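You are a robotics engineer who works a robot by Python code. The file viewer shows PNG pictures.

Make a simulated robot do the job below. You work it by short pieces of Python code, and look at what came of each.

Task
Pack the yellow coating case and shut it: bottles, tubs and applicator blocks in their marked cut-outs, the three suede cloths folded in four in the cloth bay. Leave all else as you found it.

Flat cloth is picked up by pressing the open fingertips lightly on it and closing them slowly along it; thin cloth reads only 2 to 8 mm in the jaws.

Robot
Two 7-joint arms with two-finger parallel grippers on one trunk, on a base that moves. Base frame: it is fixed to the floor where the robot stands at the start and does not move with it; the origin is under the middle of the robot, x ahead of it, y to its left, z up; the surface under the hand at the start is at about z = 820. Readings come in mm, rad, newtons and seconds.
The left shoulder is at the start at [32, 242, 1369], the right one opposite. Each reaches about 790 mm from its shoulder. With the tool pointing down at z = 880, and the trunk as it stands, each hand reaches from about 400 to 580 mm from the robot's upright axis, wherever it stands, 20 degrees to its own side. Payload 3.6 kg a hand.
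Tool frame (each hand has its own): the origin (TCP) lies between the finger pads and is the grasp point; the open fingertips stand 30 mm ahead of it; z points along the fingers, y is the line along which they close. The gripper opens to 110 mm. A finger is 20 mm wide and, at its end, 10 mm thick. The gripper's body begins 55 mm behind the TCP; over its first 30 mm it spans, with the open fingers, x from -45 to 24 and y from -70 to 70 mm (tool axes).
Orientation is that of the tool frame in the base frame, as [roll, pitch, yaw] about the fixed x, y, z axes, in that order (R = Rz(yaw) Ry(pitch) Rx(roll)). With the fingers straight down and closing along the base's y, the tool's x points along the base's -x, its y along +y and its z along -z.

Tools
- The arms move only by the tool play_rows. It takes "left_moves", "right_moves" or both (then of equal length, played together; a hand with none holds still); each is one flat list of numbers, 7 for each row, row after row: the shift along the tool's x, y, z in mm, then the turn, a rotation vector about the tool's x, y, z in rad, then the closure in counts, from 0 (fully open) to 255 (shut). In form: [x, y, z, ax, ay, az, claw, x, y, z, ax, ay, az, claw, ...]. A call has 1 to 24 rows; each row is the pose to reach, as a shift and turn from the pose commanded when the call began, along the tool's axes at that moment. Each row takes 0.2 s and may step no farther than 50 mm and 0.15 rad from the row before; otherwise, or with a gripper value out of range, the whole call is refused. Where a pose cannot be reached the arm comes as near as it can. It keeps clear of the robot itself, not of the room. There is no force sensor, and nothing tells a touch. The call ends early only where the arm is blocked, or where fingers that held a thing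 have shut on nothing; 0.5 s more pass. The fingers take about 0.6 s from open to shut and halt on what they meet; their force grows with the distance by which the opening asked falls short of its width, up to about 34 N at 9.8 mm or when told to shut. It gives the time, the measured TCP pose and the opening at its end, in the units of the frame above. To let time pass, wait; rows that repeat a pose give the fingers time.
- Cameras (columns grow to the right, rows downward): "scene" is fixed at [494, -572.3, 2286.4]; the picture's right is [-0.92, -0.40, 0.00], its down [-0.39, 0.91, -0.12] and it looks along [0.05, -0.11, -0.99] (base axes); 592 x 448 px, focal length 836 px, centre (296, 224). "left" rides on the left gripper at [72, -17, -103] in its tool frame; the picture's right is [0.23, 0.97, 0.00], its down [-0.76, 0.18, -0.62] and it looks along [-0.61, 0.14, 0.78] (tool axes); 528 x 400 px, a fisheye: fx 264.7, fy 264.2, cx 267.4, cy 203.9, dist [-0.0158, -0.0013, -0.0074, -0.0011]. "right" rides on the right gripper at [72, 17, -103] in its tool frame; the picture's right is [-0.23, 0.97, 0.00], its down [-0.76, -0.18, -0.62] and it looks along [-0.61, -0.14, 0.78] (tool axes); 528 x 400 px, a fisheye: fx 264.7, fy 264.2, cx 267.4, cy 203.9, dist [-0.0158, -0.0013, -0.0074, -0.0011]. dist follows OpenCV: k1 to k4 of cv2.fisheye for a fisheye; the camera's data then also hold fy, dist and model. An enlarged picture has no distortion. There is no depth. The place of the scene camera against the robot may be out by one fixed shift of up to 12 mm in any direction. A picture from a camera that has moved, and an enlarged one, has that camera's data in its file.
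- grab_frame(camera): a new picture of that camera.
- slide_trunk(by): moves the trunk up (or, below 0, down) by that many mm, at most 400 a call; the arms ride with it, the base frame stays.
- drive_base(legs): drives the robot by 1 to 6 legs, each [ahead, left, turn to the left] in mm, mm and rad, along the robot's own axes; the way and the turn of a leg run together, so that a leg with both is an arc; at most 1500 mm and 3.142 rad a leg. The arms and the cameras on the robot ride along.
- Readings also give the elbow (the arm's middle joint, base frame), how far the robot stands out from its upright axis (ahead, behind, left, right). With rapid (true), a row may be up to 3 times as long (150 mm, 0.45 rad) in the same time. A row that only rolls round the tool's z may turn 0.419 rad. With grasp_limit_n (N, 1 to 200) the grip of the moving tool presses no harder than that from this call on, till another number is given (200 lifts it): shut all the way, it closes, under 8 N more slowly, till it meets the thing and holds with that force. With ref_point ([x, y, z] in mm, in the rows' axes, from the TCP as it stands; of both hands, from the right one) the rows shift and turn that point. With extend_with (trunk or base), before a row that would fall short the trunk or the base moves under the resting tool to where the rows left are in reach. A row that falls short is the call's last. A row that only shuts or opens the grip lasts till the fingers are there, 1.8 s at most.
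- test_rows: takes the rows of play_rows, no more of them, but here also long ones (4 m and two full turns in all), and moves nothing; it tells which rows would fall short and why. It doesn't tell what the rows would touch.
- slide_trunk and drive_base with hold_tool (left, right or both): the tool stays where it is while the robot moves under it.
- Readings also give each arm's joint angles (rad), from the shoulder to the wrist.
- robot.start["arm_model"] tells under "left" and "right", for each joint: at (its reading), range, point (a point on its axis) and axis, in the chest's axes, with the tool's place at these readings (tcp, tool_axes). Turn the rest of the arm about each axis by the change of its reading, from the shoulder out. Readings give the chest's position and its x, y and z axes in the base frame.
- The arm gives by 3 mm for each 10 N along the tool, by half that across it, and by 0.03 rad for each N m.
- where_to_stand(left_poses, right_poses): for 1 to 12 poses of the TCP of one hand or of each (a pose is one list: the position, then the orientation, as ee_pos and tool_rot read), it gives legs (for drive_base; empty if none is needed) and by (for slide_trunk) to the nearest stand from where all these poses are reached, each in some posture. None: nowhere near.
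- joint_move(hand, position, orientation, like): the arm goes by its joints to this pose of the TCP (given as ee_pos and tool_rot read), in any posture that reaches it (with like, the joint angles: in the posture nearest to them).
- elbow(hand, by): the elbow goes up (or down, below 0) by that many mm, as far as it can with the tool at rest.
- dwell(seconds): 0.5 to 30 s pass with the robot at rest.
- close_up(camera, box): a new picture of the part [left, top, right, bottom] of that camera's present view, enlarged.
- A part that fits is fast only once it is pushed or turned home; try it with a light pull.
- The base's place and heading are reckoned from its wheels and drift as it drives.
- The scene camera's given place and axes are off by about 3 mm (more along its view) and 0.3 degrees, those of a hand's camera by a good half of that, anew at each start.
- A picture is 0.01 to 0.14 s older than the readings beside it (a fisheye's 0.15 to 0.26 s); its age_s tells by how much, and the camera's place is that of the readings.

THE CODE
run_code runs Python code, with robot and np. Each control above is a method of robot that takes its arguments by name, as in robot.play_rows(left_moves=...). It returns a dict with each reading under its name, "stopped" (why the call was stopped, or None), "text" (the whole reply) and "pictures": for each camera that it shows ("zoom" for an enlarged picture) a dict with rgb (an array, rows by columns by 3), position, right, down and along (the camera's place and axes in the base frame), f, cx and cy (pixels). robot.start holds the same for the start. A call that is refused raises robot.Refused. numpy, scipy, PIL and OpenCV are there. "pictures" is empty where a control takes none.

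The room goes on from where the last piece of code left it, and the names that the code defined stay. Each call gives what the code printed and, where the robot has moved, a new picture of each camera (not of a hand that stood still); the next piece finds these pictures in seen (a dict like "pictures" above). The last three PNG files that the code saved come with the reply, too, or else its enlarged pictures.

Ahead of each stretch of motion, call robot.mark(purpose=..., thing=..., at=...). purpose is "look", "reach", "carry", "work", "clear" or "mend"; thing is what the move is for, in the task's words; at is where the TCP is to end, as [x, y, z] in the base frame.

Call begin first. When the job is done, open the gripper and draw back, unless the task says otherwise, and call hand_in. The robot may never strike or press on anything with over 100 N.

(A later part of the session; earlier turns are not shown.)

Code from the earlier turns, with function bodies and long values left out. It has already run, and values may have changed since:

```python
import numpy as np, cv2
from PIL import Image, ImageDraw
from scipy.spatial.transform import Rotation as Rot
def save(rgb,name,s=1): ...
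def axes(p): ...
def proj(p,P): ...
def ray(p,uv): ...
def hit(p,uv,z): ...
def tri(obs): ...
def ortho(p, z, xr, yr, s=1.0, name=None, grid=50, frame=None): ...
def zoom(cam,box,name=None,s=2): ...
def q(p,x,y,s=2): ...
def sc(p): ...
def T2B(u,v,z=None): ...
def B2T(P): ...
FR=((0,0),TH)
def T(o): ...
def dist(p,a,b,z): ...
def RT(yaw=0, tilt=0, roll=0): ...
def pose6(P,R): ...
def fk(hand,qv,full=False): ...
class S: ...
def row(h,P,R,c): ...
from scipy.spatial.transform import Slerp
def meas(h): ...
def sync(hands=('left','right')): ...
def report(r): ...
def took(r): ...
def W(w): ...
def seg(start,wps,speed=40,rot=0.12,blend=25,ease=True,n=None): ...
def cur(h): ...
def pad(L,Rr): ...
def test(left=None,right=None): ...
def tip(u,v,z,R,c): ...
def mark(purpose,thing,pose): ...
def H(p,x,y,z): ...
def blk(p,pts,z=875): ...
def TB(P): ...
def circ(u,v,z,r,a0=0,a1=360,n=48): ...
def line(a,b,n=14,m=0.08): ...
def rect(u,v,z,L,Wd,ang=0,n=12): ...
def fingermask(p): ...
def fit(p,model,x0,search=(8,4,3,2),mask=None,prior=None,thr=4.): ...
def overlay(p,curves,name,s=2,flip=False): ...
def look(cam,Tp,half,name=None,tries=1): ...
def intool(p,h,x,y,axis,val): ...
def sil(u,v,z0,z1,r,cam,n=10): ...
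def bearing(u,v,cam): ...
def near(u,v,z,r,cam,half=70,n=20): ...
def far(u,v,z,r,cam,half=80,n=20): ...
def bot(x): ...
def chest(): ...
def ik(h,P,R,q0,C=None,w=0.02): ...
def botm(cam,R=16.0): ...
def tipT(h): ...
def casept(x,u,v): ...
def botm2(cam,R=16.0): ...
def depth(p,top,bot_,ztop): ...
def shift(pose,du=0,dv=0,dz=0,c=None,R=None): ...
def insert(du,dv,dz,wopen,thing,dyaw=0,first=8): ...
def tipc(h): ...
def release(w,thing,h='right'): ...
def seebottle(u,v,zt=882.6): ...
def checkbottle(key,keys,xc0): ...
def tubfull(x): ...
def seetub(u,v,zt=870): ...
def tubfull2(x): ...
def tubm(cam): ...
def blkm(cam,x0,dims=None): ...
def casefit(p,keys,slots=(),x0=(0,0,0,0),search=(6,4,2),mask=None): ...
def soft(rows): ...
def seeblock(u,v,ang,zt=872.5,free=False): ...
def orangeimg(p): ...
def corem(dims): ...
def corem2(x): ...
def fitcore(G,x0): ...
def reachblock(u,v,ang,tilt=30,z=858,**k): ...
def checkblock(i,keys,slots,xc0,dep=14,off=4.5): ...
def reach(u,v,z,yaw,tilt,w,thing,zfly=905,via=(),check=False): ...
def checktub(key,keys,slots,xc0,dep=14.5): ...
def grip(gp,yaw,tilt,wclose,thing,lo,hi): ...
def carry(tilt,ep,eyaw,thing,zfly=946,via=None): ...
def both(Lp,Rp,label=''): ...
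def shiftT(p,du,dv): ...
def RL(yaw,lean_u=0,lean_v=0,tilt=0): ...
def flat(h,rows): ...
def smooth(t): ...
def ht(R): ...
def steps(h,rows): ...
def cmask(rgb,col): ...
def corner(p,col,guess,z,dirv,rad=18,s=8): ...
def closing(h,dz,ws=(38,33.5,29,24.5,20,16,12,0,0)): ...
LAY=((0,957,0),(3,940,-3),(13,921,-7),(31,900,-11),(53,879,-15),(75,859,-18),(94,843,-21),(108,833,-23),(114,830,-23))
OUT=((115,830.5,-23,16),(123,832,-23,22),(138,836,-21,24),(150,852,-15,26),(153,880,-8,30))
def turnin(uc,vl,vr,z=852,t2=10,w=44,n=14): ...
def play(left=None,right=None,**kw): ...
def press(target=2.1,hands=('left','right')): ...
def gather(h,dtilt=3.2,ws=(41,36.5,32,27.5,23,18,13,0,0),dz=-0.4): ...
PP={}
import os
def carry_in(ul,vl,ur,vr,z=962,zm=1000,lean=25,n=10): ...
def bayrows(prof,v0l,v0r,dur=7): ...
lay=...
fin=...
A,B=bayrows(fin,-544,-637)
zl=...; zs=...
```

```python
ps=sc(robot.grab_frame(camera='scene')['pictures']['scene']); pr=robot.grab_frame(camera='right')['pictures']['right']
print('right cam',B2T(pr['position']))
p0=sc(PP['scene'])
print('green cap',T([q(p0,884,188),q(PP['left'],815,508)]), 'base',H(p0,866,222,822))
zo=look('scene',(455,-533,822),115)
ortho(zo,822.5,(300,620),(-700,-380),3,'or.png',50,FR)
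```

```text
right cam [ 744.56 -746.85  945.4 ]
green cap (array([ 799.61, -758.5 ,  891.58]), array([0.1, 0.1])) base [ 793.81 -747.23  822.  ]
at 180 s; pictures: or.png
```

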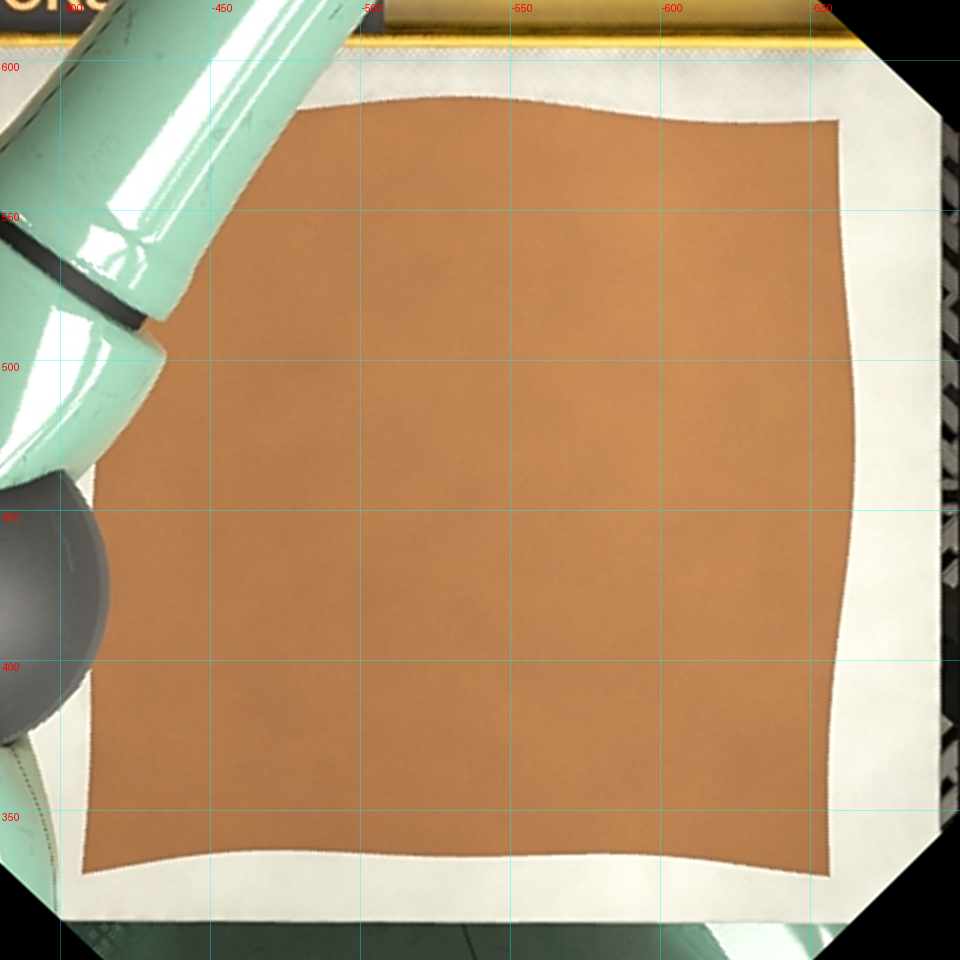

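```python
from scipy.spatial import cKDTree
def _box(x,y,z,st=10):
    g=np.meshgrid(*[np.linspace(a,b,max(2,int((b-a)/st)+1)) for a,b in (x,y,z)]); return np.stack([k.ravel() for k in g],-1)
def hull(h,w=44):
    s=-1 if h=='left' else 1
    a=np.radians(np.arange(0,360,15)); cyl=np.concatenate([np.stack([46*np.cos(a),46*np.sin(a),np.full(len(a),z)],-1) for z in range(-130,-231,-12)])
    return np.concatenate([_box((-10,10),(-w/2-18,w/2+18),(-55,30)),_box((-45,24),(-70,70),(-85,-55)),_box((-32,32),(-62,62),(-130,-85)),_box((-60,-30),(-22,22),(-125,-70)),_box((50,100),(s*17-25,s*17+25),(-135,-90)),cyl])
HL={h:hull(h) for h in ('left','right')}
def gap(A,B):
    A,B=pad(A,B); return [int(cKDTree(a[0]+HL['left']@a[1].T).query(b[0]+HL['right']@b[1].T)[0].min()) for a,b in zip(A,B)]
def outrows(h,yaw,lean,prof):
    t=tipc(h); return [tip(t[0]+du,t[1],t[2]+dz,RL(yaw,lean,0,13),W(w)) for du,dz,w in prof]
def tofold1(lt,rt,L0,R0_,lean,n=15,zt=905,w=42):
    A=[];B=[]; tl=B2T(L0[0]+30*L0[1][:,2]); tr=B2T(R0_[0]+30*R0_[1][:,2])
    for i in range(1,n+1):
        f=i/n; g=np.interp(f,[0,.07,.85,.93,1],[0,.05,.93,.98,1]); k=np.clip((f-.2)/.8,0,1); gv=smooth(np.clip((f-.35)/.65,0,1))
        gl=smooth(np.clip((f-.12)/.88,0,1))
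        zl_=np.interp(f,[0,.2,.72,1],[tl[2],zt+5,zt,lt[2]]); zr_=np.interp(f,[0,.2,.6,1],[tr[2],zt+5,zt,rt[2]])
        ww=W(20+(w-20)*min(1,f*2))
        A.append(tip(tl[0]+(lt[0]-tl[0])*gl,tl[1]+(lt[1]-tl[1])*smooth(f)+14*np.sin(np.pi*f),zl_,RL(270-90*k,lean*(1-gl),0,13*(1-k)),ww))
        B.append(tip(tr[0]+(rt[0]-tr[0])*g,tr[1]+(rt[1]-tr[1])*gv,zr_,RL(90+90*k,lean*(1-min(1,f*2)),-0.55*k,13*(1-k)),ww))
    return A,B
prof=[(0,0.5,9),(1,1.5,15),(3,5,19),(6,13,20),(6,27,20),(0,46,20)]
A0=outrows('left',270,17,prof); B0=outrows('right',90,17,prof)
A1,B1=tofold1((572,-535,848),(363,-534,848),A0[-1],B0[-1],17)
A,B=A0+soft(A1),B0+soft(B1)
print(steps('left',A),steps('right',B),gap(A,B))
test(A,B)
```

```text
(np.float64(23.3), 0.134) (np.float64(38.3), 0.138) [21, 21, 21, 21, 21, 21, 24, 29, 36, 34, 30, 30, 33, 36, 35, 30, 38, 41, 41, 43, 48, 49]
test 22 rows: every row is in reach
at 180 s; pictures: scene
```

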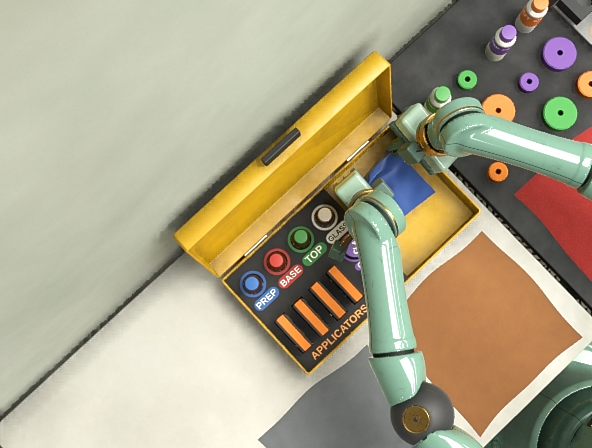

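```python
mark('clear','blue cloth',B0[-1]); r=play(A0,B0)
zl=zoom('left',[110,0,400,270],'zl.png'); zs=sc(zoom('scene',[340,120,480,260],'zs.png'))
```

```text
t 182.8 stopped: None
  left T [ 777.43 -546.09  914.5 ] tip [ 786.03 -552.87  886.57] w 19.0 elbow [ 475.96 -352.55 1076.  ] q [1.67, 0.08, -1.29, 0.74, -2.29, 1.53, 1.74]
  right T [ 784.56 -653.02  915.6 ] tip [ 793.06 -646.35  887.61] w 19.5 elbow [ 469.19 -817.74 1070.9 ] q [1.64, 0.04, -1.14, 0.64, 1.65, -1.58, -0.61]
    left err T [-0.02  0.16 -0.45] rot deg T [-0.07 -0.08  0.06]
    right err T [ 0.11 -0.27  0.65] rot deg T [-0.22  0.07  0.16]
at 183 s; pictures: scene, right, left, zl.png, zs.png
```

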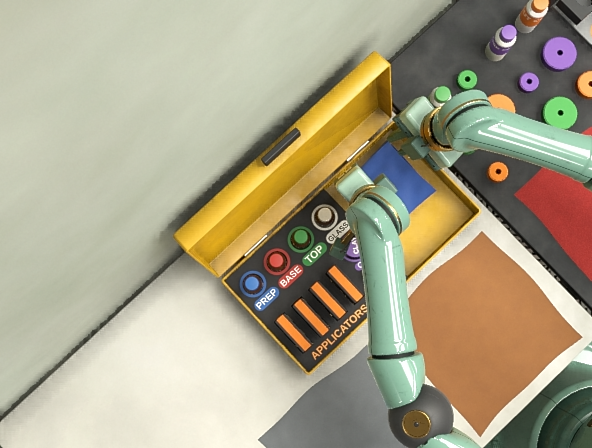

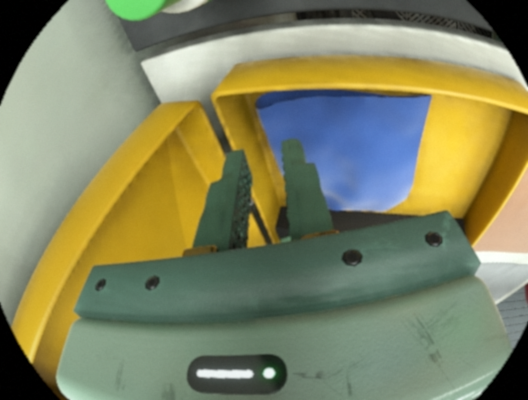

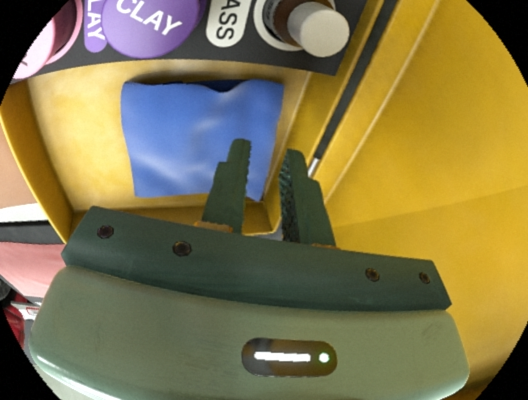

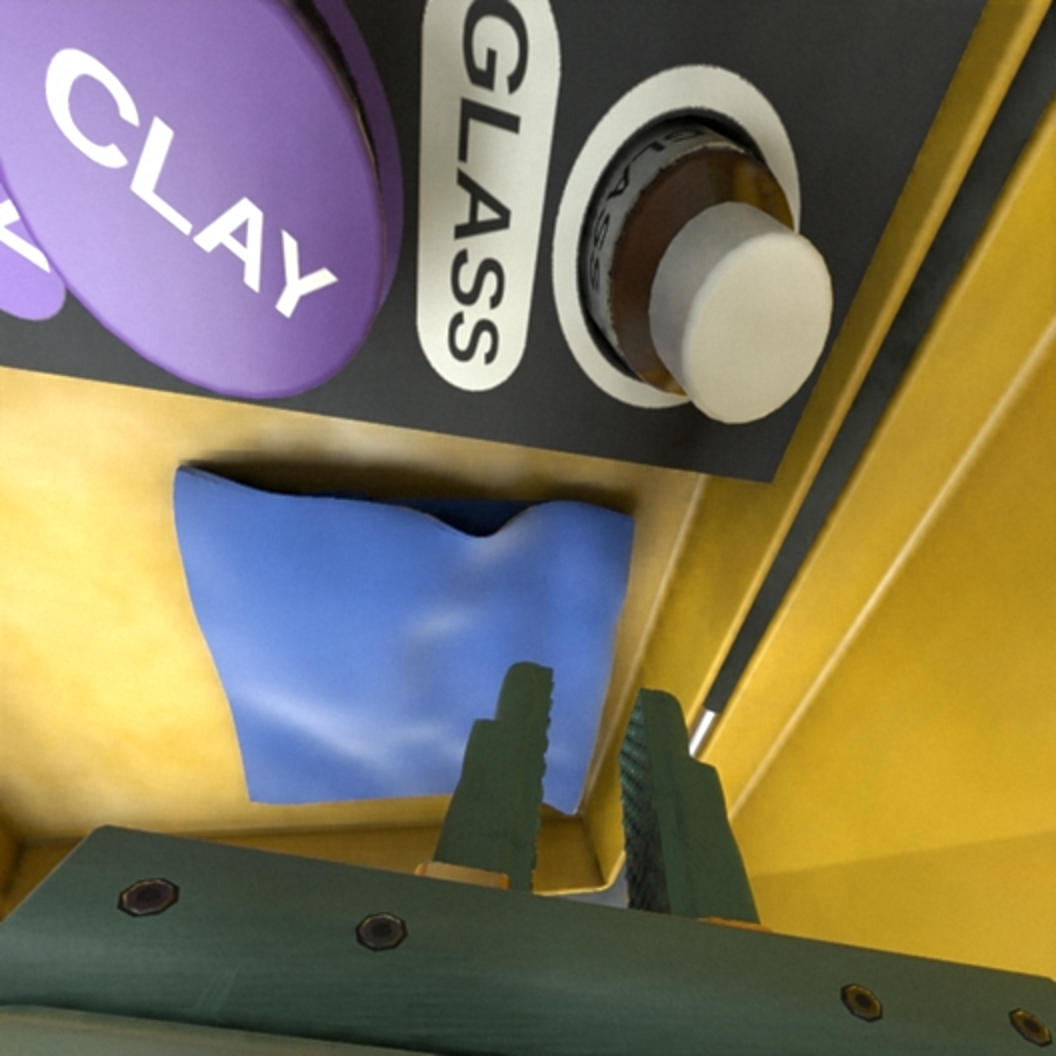

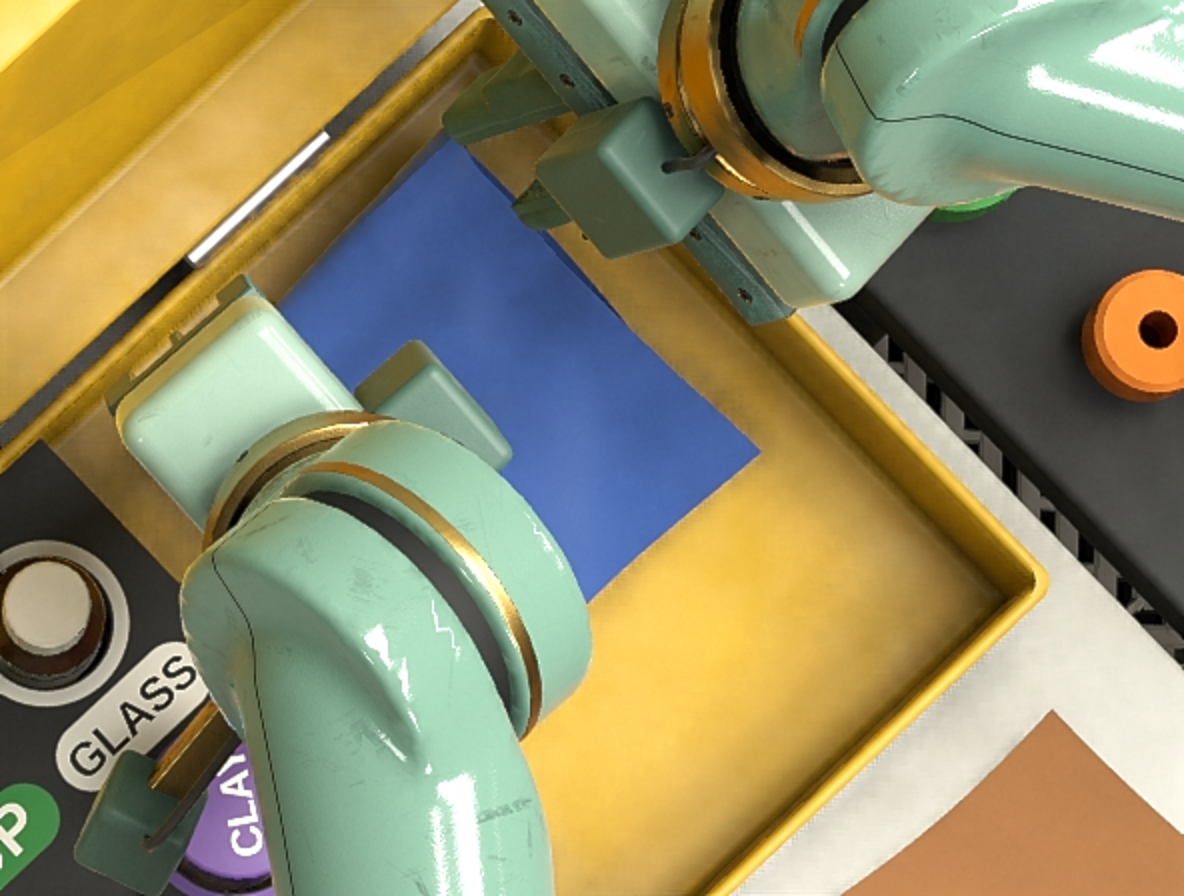

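```python
A,B=soft(A1),soft(B1)
mark('reach','orange cloth',tip(363,-534,818,RT(180),0)); r=play(A,B)
pl=robot.grab_frame(camera='left')['pictures']['left']; pr=robot.grab_frame(camera='right')['pictures']['right']
zs=look('scene',(717,-589,830),75)
ortho(zs,832,(600,840),(-700,-480),4,'bay.png',20,FR)
ims=[ortho(pl,819.5,(300,620),(-700,-380),2,'a.png',20,FR),ortho(pr,819.5,(300,620),(-700,-380),2,'b.png',20,FR)]
def side(names,out):
    ims=[Image.open(n).copy() for n in names]; I=Image.new('RGB',(sum(i.width for i in ims),max(i.height for i in ims))); x=0
    for i in ims: I.paste(i,(x,0)); x+=i.width
    for n in names: os.remove(n)
    I.save(out)
side(['a.png','b.png'],'or.png')
```

```text
t 186.9 stopped: None
  left T [ 572.13 -535.37  878.2 ] tip [ 572.13 -535.47  848.2 ] w 40.5 elbow [ 465.88 -266.43 1091.9 ] q [1.75, 0.36, -1.64, 1.65, -2.18, 1.8, 0.74]
  right T [ 362.79 -533.92  878.8 ] tip [ 362.79 -534.18  848.8 ] w 40.5 elbow [ 458.63 -801.5  1024.9 ] q [1.52, -0.01, -1.51, 2.05, 2.13, -2.19, -0.36]
    left err T [ 0.13 -0.37  0.2 ] rot deg T [-0.21 -0.    0.12]
    right err T [-0.21 -0.21  0.8 ] rot deg T [0.06 0.   0.18]
at 187 s; pictures: scene, right, left, bay.png, or.png
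```

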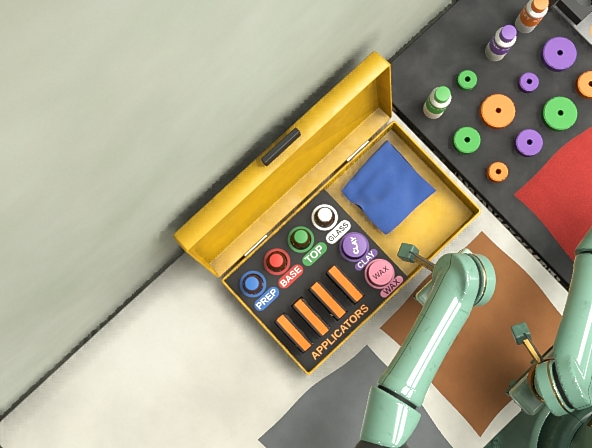

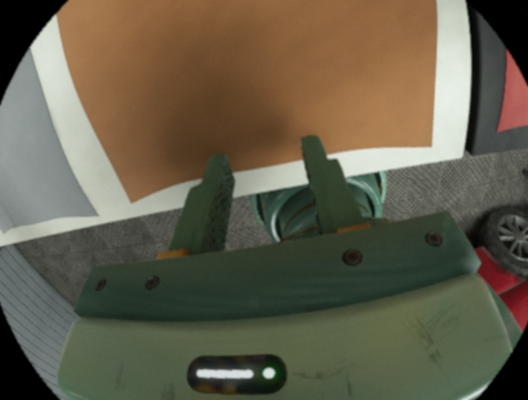

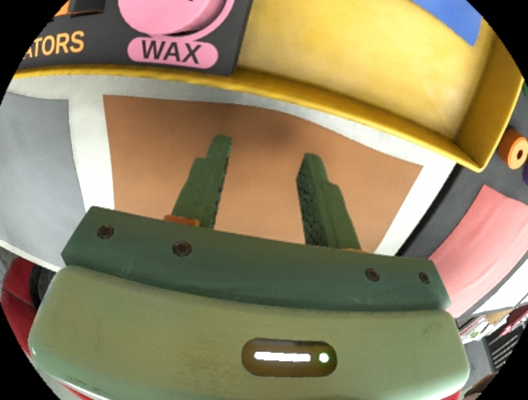

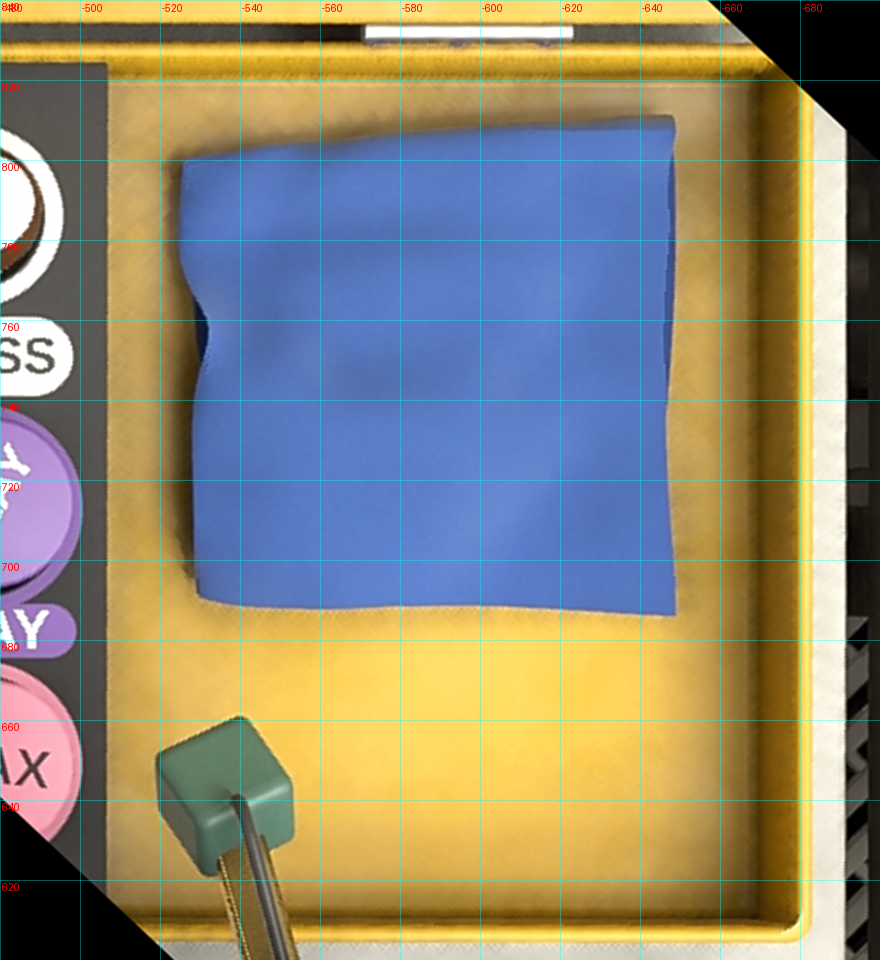

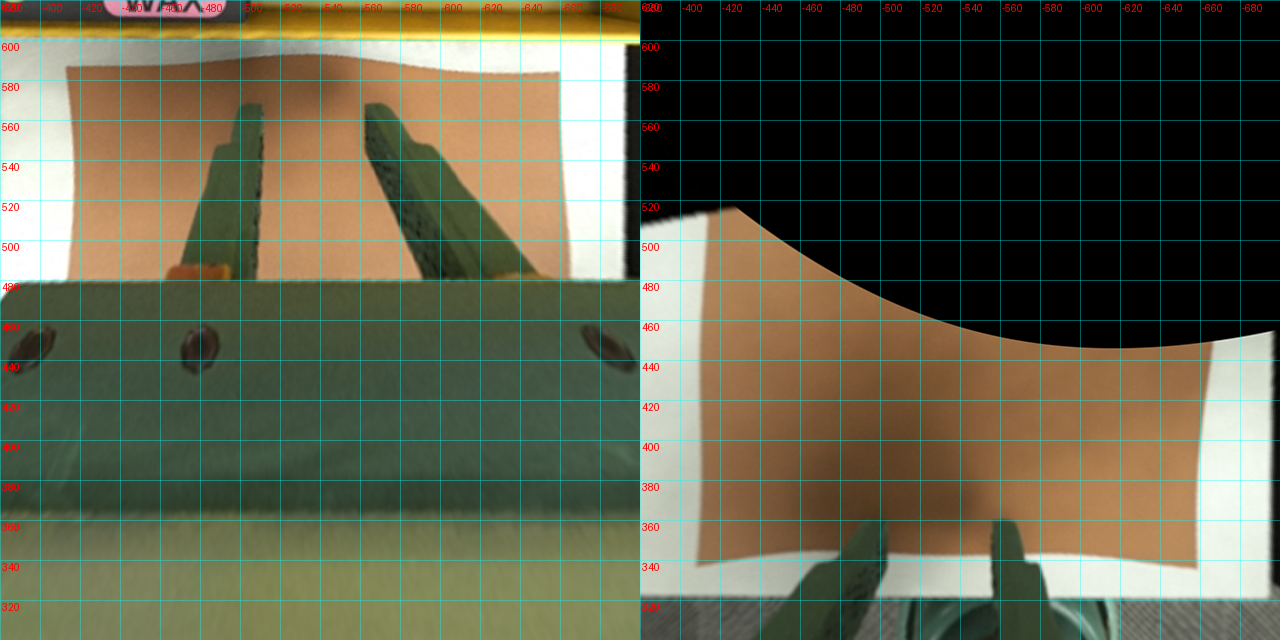

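```python
RLf=RT(180,0); RRt=RL(180,0,-0.55)
A=[tip(571,-536.3,z,RLf,W(42)) for z in (838,826,820,817.6)]
B=[tip(365,-533.8,z,RRt,W(42)) for z in (838,826,820,817.2)]
r=play(A,B); print(S.err)
```

```text
t 188.1 stopped: None
  left T [ 570.8  -536.82  849.8 ] tip [ 570.89 -536.93  819.8 ] w 40.5 elbow [ 465.54 -268.65 1075.  ] q [1.7, 0.36, -1.66, 1.64, -2.21, 1.75, 0.76]
  right T [ 365.04 -533.82  848.9 ] tip [ 365.1  -534.07  818.9 ] w 40.5 elbow [ 451.25 -804.82 1000.2 ] q [1.44, 0.0, -1.55, 2.02, 2.02, -2.18, -0.41]
    left err T [-0.2  -0.52  2.2 ] rot deg T [-0.21 -0.17  0.12]
    right err T [ 0.04 -0.31  1.7 ] rot deg T [ 0.06 -0.11  0.18]
{'left': (array([-0.2 , -0.52,  2.2 ]), array([-0.21, -0.17,  0.12])), 'right': (array([ 0.04, -0.31,  1.7 ]), array([ 0.06, -0.11,  0.18]))}
at 188 s; pictures: scene, right, left
```

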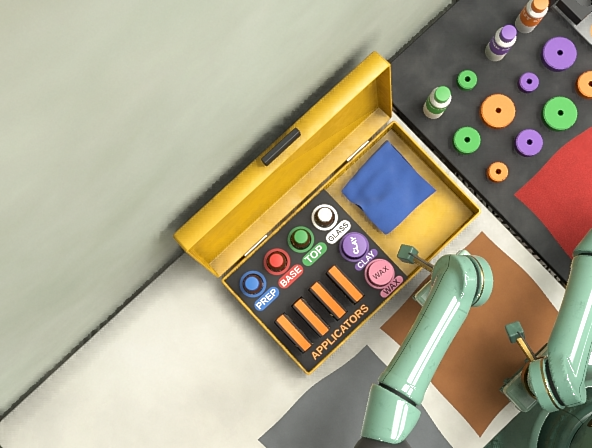

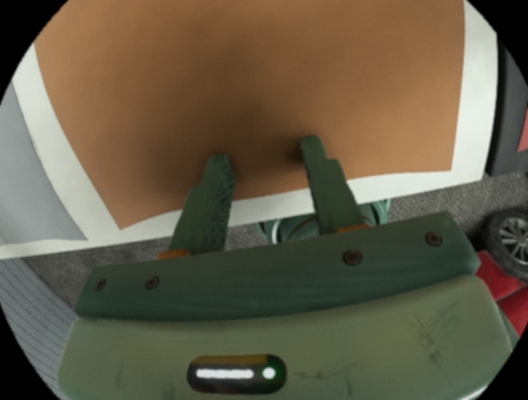

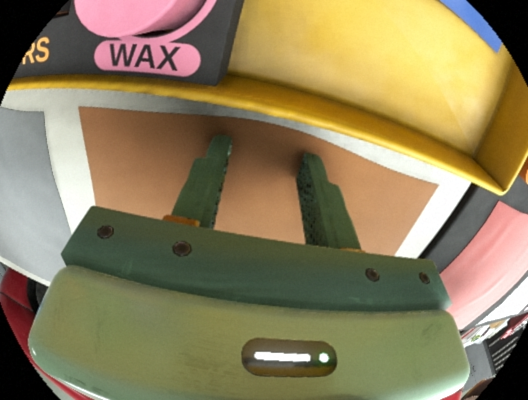

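```python
def gather2(h,extra=0.0,dtilt=3.2,ws=(41,36.5,32,27.5,23,18,13,0,0),dz=-0.4):
    s=shift(cur(h),0,0,-extra); tp=s[0]+30*s[1][:,2]+10*s[1][:,0]; out=[]
    for i,w in enumerate(ws):
        f=(i+1)/len(ws); R=s[1]@Rot.from_euler('y',-np.radians(dtilt*f)).as_matrix()
        out.append((tp-30*R[:,2]-10*R[:,0]+np.array([0,0,dz*f]),R,W(w)))
    return out
ws=(42,38,34,29.5,25,20,14,0,0)
r=play(gather2('left',0.1,ws=ws),gather2('right',0.9,ws=ws))
zl=look('left',tipT('left'),75,'zl.png'); zr=look('right',tipT('right'),75,'zr.png')
```

```text
t 190.0 stopped: None
  left T [ 572.31 -537.03  850.2 ] tip [ 570.78 -537.04  820.24] w 2.0 elbow [ 466.8  -273.55 1076.  ] q [1.7, 0.34, -1.66, 1.58, -2.17, 1.77, 0.7]
  right T [ 366.3  -533.71  849.1 ] tip [ 364.82 -534.07  819.14] w 1.8 elbow [ 450.61 -808.37  997.9 ] q [1.44, 0.01, -1.53, 1.99, 2.06, -2.16, -0.44]
    left err T [-0.38 -0.73  2.59] rot deg T [-0.02 -0.28 -0.1 ]
    right err T [-0.4  -0.2   2.69] rot deg T [-0.17 -0.39 -0.3 ]
at 190 s; pictures: scene, right, left, zl.png, zr.png
```

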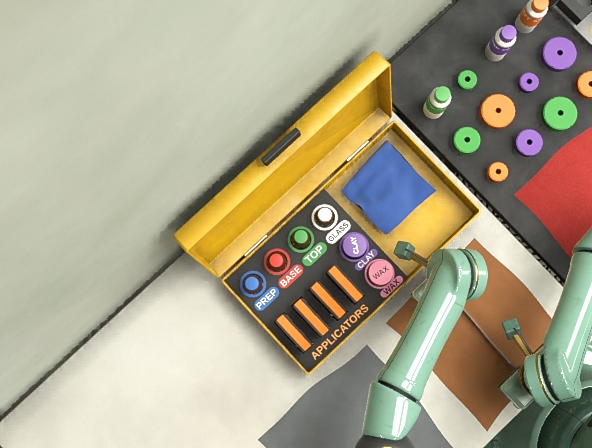

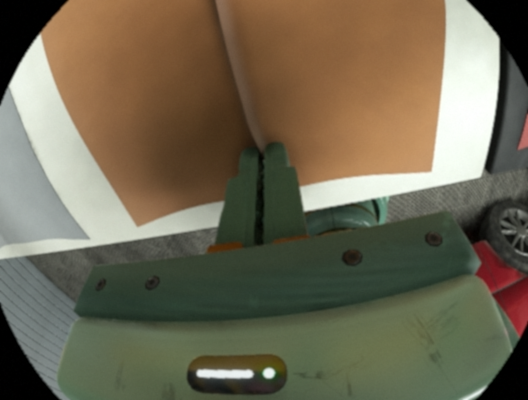

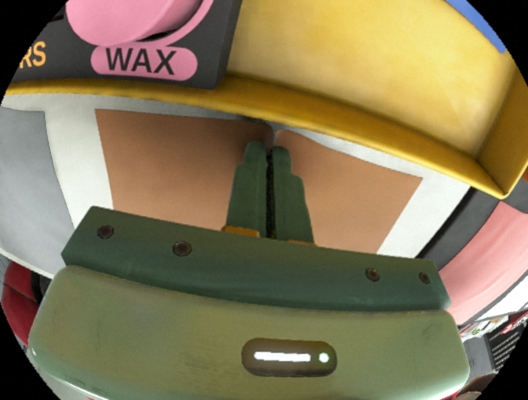

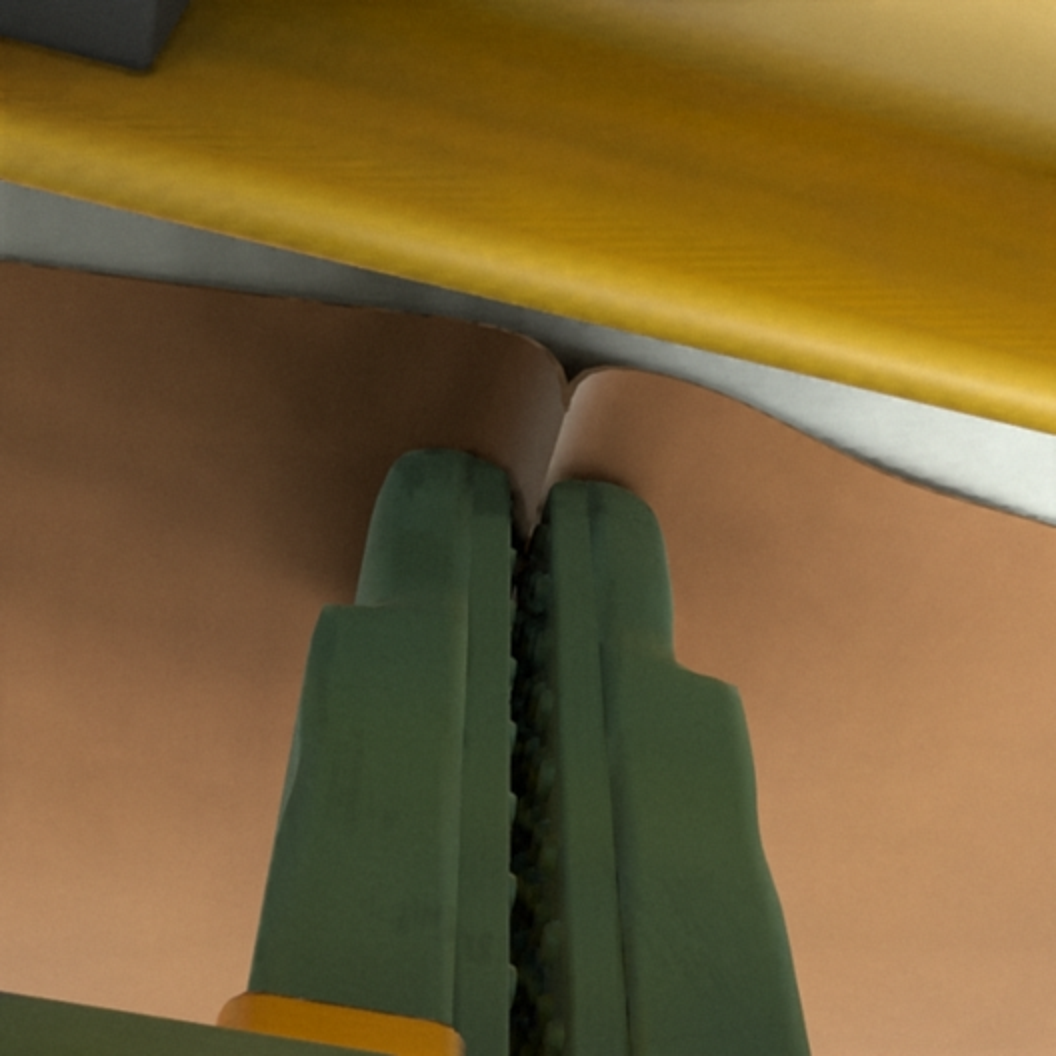

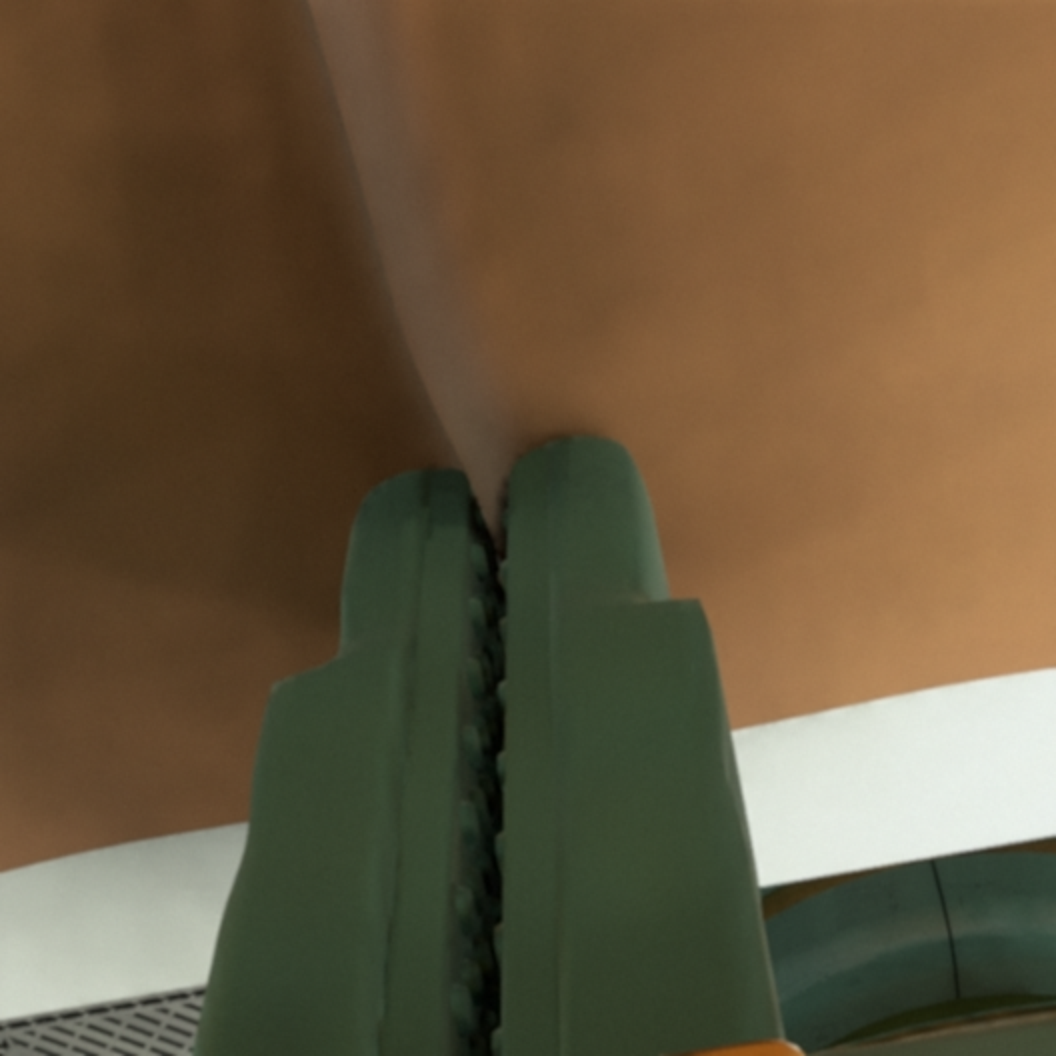

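```python
pl=robot.grab_frame(camera='left')['pictures']['left']; pr=robot.grab_frame(camera='right')['pictures']['right']
print('far',corner(pl,'orange',(586,-432),819.5,(1,1)),corner(pl,'orange',(584,-641),819.5,(1,-1)),tipT('left'))
print('near',corner(pr,'orange',(337,-427),819,(-1,1)),corner(pr,'orange',(336,-640),819,(-1,-1)),tipT('right'))
def lift1(v0,n=9,zt=967):
    out={}
    for h in ('left','right'):
        t=tipc(h); R0_=cur(h)[1]; sl=Slerp([0,1],Rot.from_matrix([R0_,RT(180,0)])); rows=[]
        zs_=[t[2]+6,t[2]+20,t[2]+44,t[2]+72,t[2]+100,t[2]+125,t[2]+142,zt-1,zt]
        fs=[0,0.02,0.1,0.27,0.5,0.73,0.9,0.985,1]
        for z,f in zip(zs_,fs): rows.append(tip(t[0],t[1]+(v0-t[1])*f,z,sl(f).as_matrix(),255))
        out[h]=rows
    return out['left'],out['right']
def lay1(v0,ul,ur):
    return [tip(ul,v0+dv,z,RL(180,0,lv),255) for dv,z,lv in LAY],[tip(ur,v0+dv,z,RL(180,0,lv),255) for dv,z,lv in LAY]
print(LAY,OUT)
V0=-652
A,B=lift1(V0); A2,B2=lay1(V0,tipc('left')[0],tipc('right')[0])
print(steps('left',A+A2),gap(A+A2,B+B2)); test(A+A2,B+B2)
```

```text
far [ 585.62 -427.  ] [ 583.62 -638.88] [ 570.78 -537.04  820.24]
near [ 338.25 -426.12] [ 335.75 -640.  ] [ 364.82 -534.07  819.14]
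((0, 957, 0), (3, 940, -3), (13, 921, -7), (31, 900, -11), (53, 879, -15), (75, 859, -18), (94, 843, -21), (108, 833, -23), (114, 830, -23)) ((115, 830.5, -23, 16), (123, 832, -23, 22), (138, 836, -21, 24), (150, 852, -15, 26), (153, 880, -8, 30))
(np.float64(38.6), 0.07) [45, 45, 45, 45, 45, 46, 46, 46, 46, 46, 46, 46, 46, 46, 46, 46, 46, 46]
test 18 rows: every row is in reach
at 190 s; pictures: scene
```

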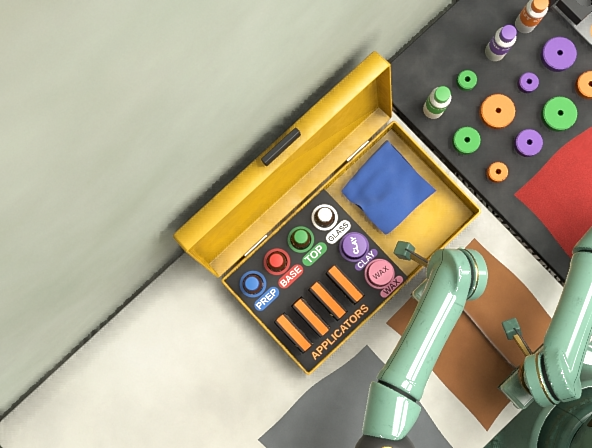

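```python
mark('work','orange cloth',B2[-1]); r=play(A,B)
```

```text
t 192.1 stopped: None
  left T [ 571.16 -653.01  997.9 ] tip [ 571.04 -653.02  967.9 ] w 2.0 elbow [ 469.42 -382.66 1165.8 ] q [1.99, -0.01, -1.57, 1.28, -2.04, 2.0, 0.65]
  right T [ 365.76 -652.36  997.9 ] tip [ 365.64 -652.31  967.9 ] w 1.8 elbow [ 457.29 -921.05 1131.  ] q [1.85, 0.37, -1.29, 2.35, 2.58, -2.17, -0.39]
    left err T [ 0.14 -1.01  0.9 ] rot deg T [-0.02  0.23 -0.11]
    right err T [ 0.75 -0.36  0.9 ] rot deg T [0.09 0.23 0.12]
at 192 s; pictures: scene, right, left
```

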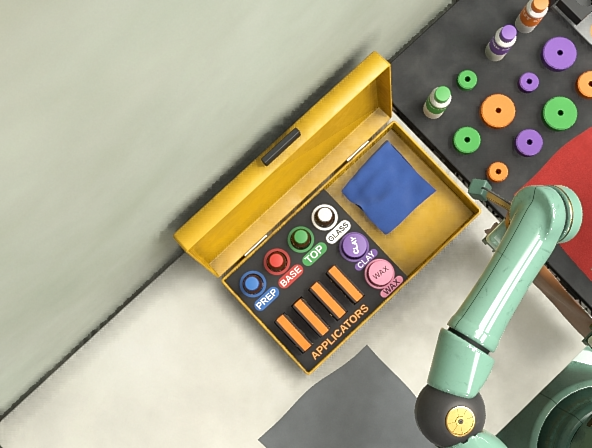

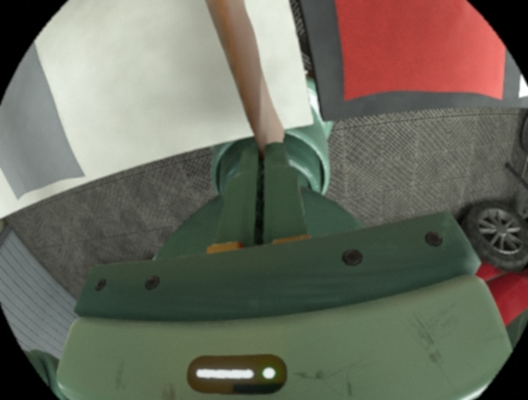

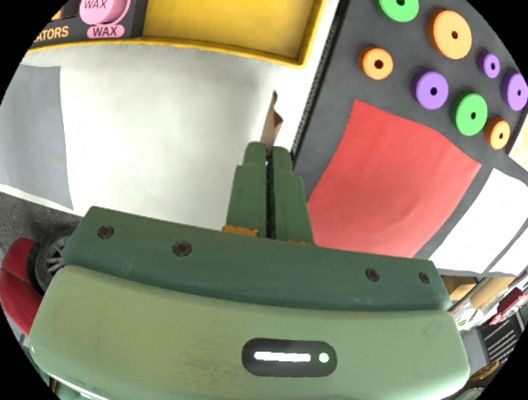

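```python
r=play(A2,B2)
zs=look('scene',(455,-590,822),100,'zs.png')
```

```text
t 195.0 stopped: None
  left T [ 570.76 -526.69  858.6 ] tip [ 570.81 -538.42  830.99] w 2.0 elbow [ 429.21 -199.39 1026.  ] q [1.48, 0.59, -1.39, 1.77, -2.1, 1.49, 0.71]
  right T [ 365.36 -526.04  858.5 ] tip [ 365.45 -537.77  830.89] w 1.8 elbow [ 451.58 -725.07 1072.  ] q [1.7, -0.26, -1.74, 1.72, 2.45, -2.29, -0.31]
    left err T [-0.26 -0.42  0.98] rot deg T [-0.01 -0.11  0.01]
    right err T [0.35 0.24 0.88] rot deg T [-0.01 -0.23 -0.11]
at 195 s; pictures: scene, right, left, zs.png
```

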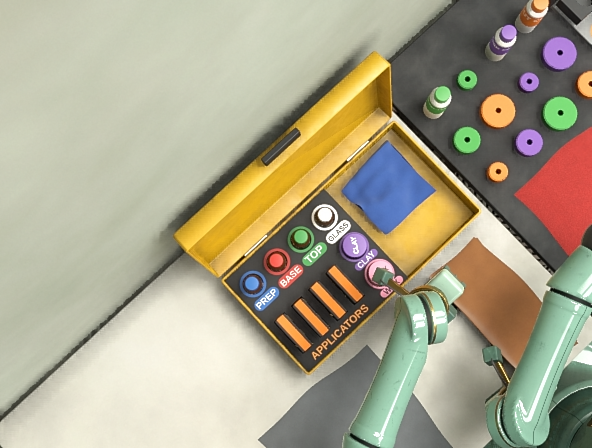

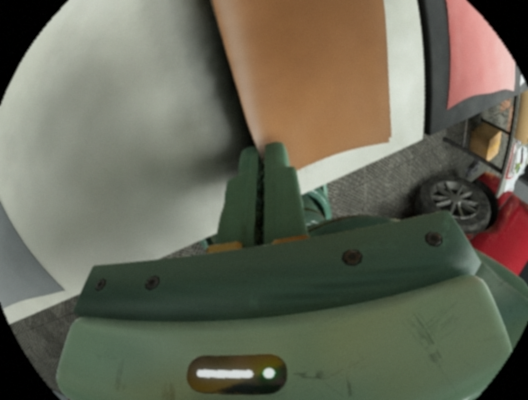

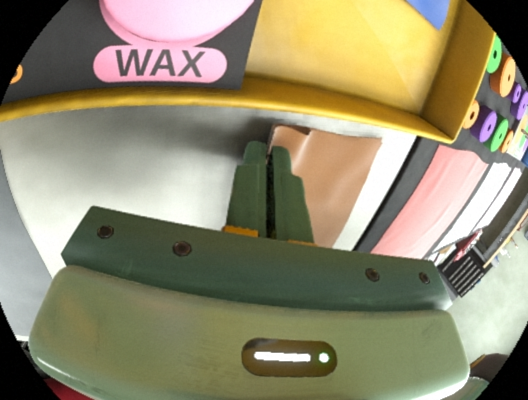

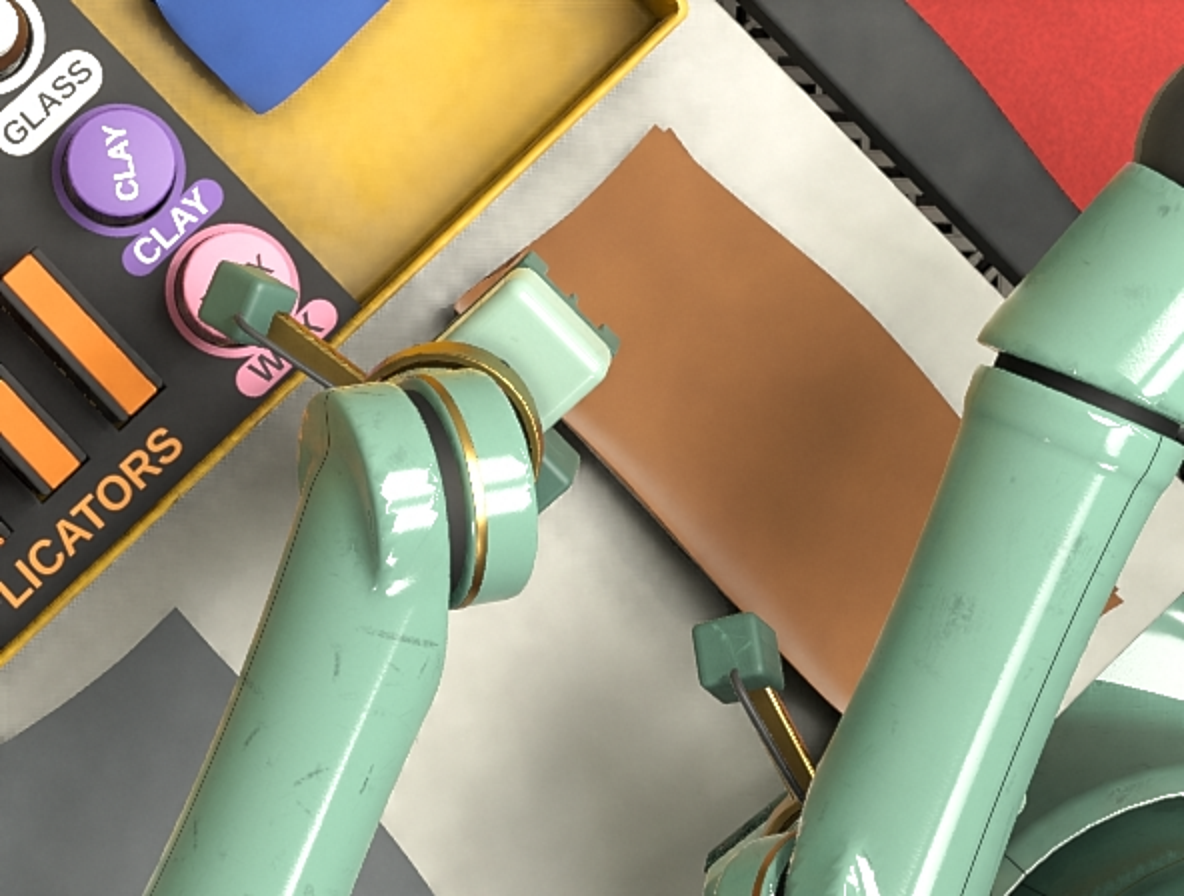

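```python
print(H(zs,657,125,823),H(zs,1124,600,823))
ul,ur=tipc('left')[0],tipc('right')[0]
A=[tip(ul,V0+dv,z,RL(180,0,lv),W(w)) for dv,z,lv,w in OUT]; B=[tip(ur,V0+dv,z,RL(180,0,lv),W(w)) for dv,z,lv,w in OUT]
sv=dict(S.cmd); S.cmd['left']=A[-1][:2]; S.cmd['right']=B[-1][:2]
A1,B1=turnin(461,-548,-640,z=850,t2=10,w=42); S.cmd.update(sv)
print(gap(A+A1,B+B1),steps('left',A+A1),steps('right',B+B1))
if test(A+A1,B+B1):
    mark('clear','orange cloth',B[-1]); r=play(A,B)
    zs=look('scene',(455,-590,822),100); ortho(zs,823,(300,620),(-700,-480),3,'or.png',20,FR)
```

```text
[ 581.31 -641.92  823.  ] [ 326.07 -644.09  823.  ]
[46, 46, 46, 46, 46, 46, 51, 64, 85, 78, 71, 65, 46, 20, 7, 6, 8, 7, 8] (np.float64(28.7), 0.122) (np.float64(28.7), 0.122)
test 19 rows: every row is in reach
t 196.4 stopped: None
  left T [ 570.61 -495.25  910.3 ] tip [ 570.61 -499.48  880.6 ] w 30.0 elbow [ 444.96 -208.03 1089.  ] q [1.73, 0.56, -1.5, 1.78, -2.13, 1.78, 0.67]
  right T [ 365.59 -494.97  910.7 ] tip [ 365.47 -499.09  880.98] w 30.8 elbow [ 457.92 -742.16 1075.  ] q [1.69, -0.2, -1.52, 1.81, 2.35, -2.24, -0.33]
    left err T [-0.41 -0.42  0.59] rot deg T [-0.11 -0.    0.12]
    right err T [ 0.58 -0.15  0.99] rot deg T [0.12 0.23 0.01]
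at 196 s; pictures: scene, right, left, or.png
```

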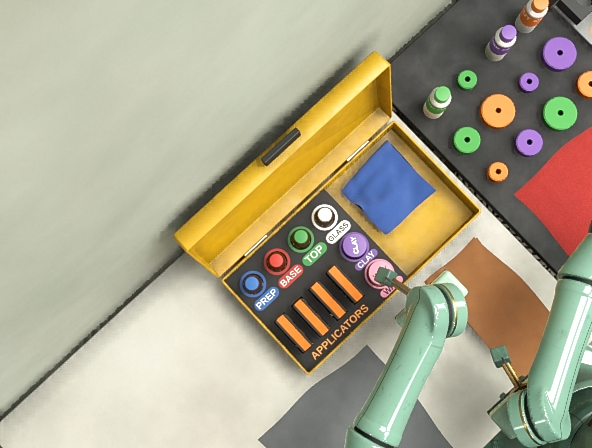

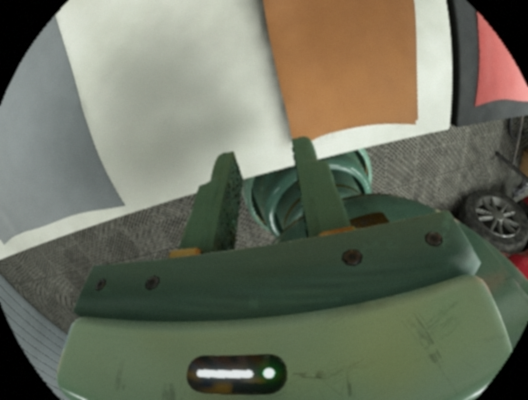

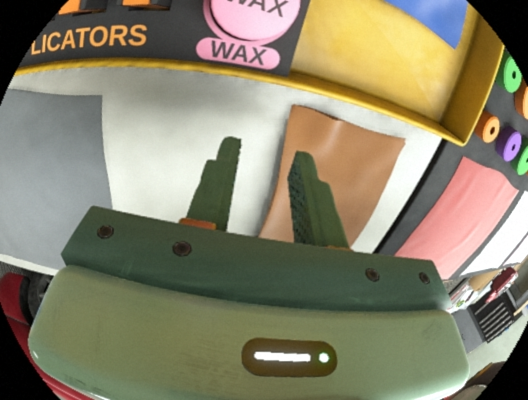

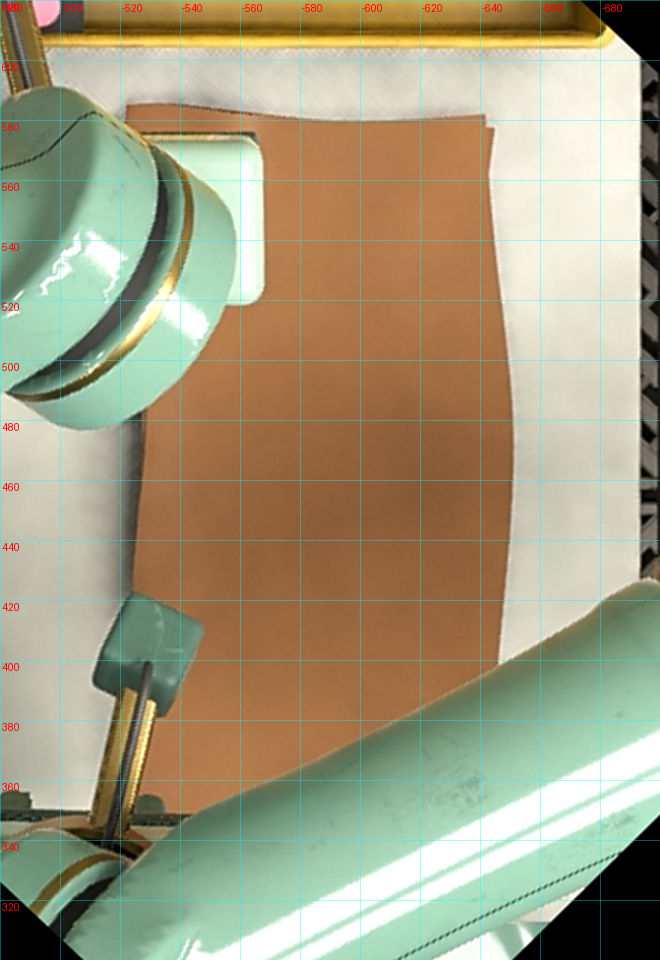

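```python
A1,B1=turnin(459,-548,-641,z=850,t2=11,w=42); print(gap(A1,B1))
mark('reach','orange cloth',tip(459,-641,820,RT(90,11),0)); r=play(soft(A1),soft(B1))
pl=robot.grab_frame(camera='left')['pictures']['left']; pr=robot.grab_frame(camera='right')['pictures']['right']
ortho(pl,821,(300,620),(-700,-480),3,'a.png',20,FR);ortho(pr,820,(300,620),(-700,-480),3,'b.png',20,FR); side(['a.png','b.png'],'or.png')
```

```text
[46, 51, 64, 85, 79, 73, 67, 48, 23, 10, 11, 13, 11, 13]
t 199.7 stopped: None
  left T [ 458.96 -542.92  880.3 ] tip [ 458.88 -548.65  850.85] w 43.0 elbow [ 433.94 -225.58 1003.1 ] q [1.41, 0.5, -1.3, 2.15, -2.48, 2.0, 2.5]
  right T [ 459.06 -647.23  880.3 ] tip [ 459.11 -641.57  850.84] w 42.8 elbow [ 432.27 -971.07 1048.  ] q [1.58, 0.55, -1.48, 2.15, 1.95, -1.76, 0.56]
    left err T [-0.04 -0.65  0.85] rot deg T [-0.    0.2   0.27]
    right err T [ 0.06 -0.51  0.85] rot deg T [-0.11 -0.09 -0.02]
at 200 s; pictures: scene, right, left, or.png
```

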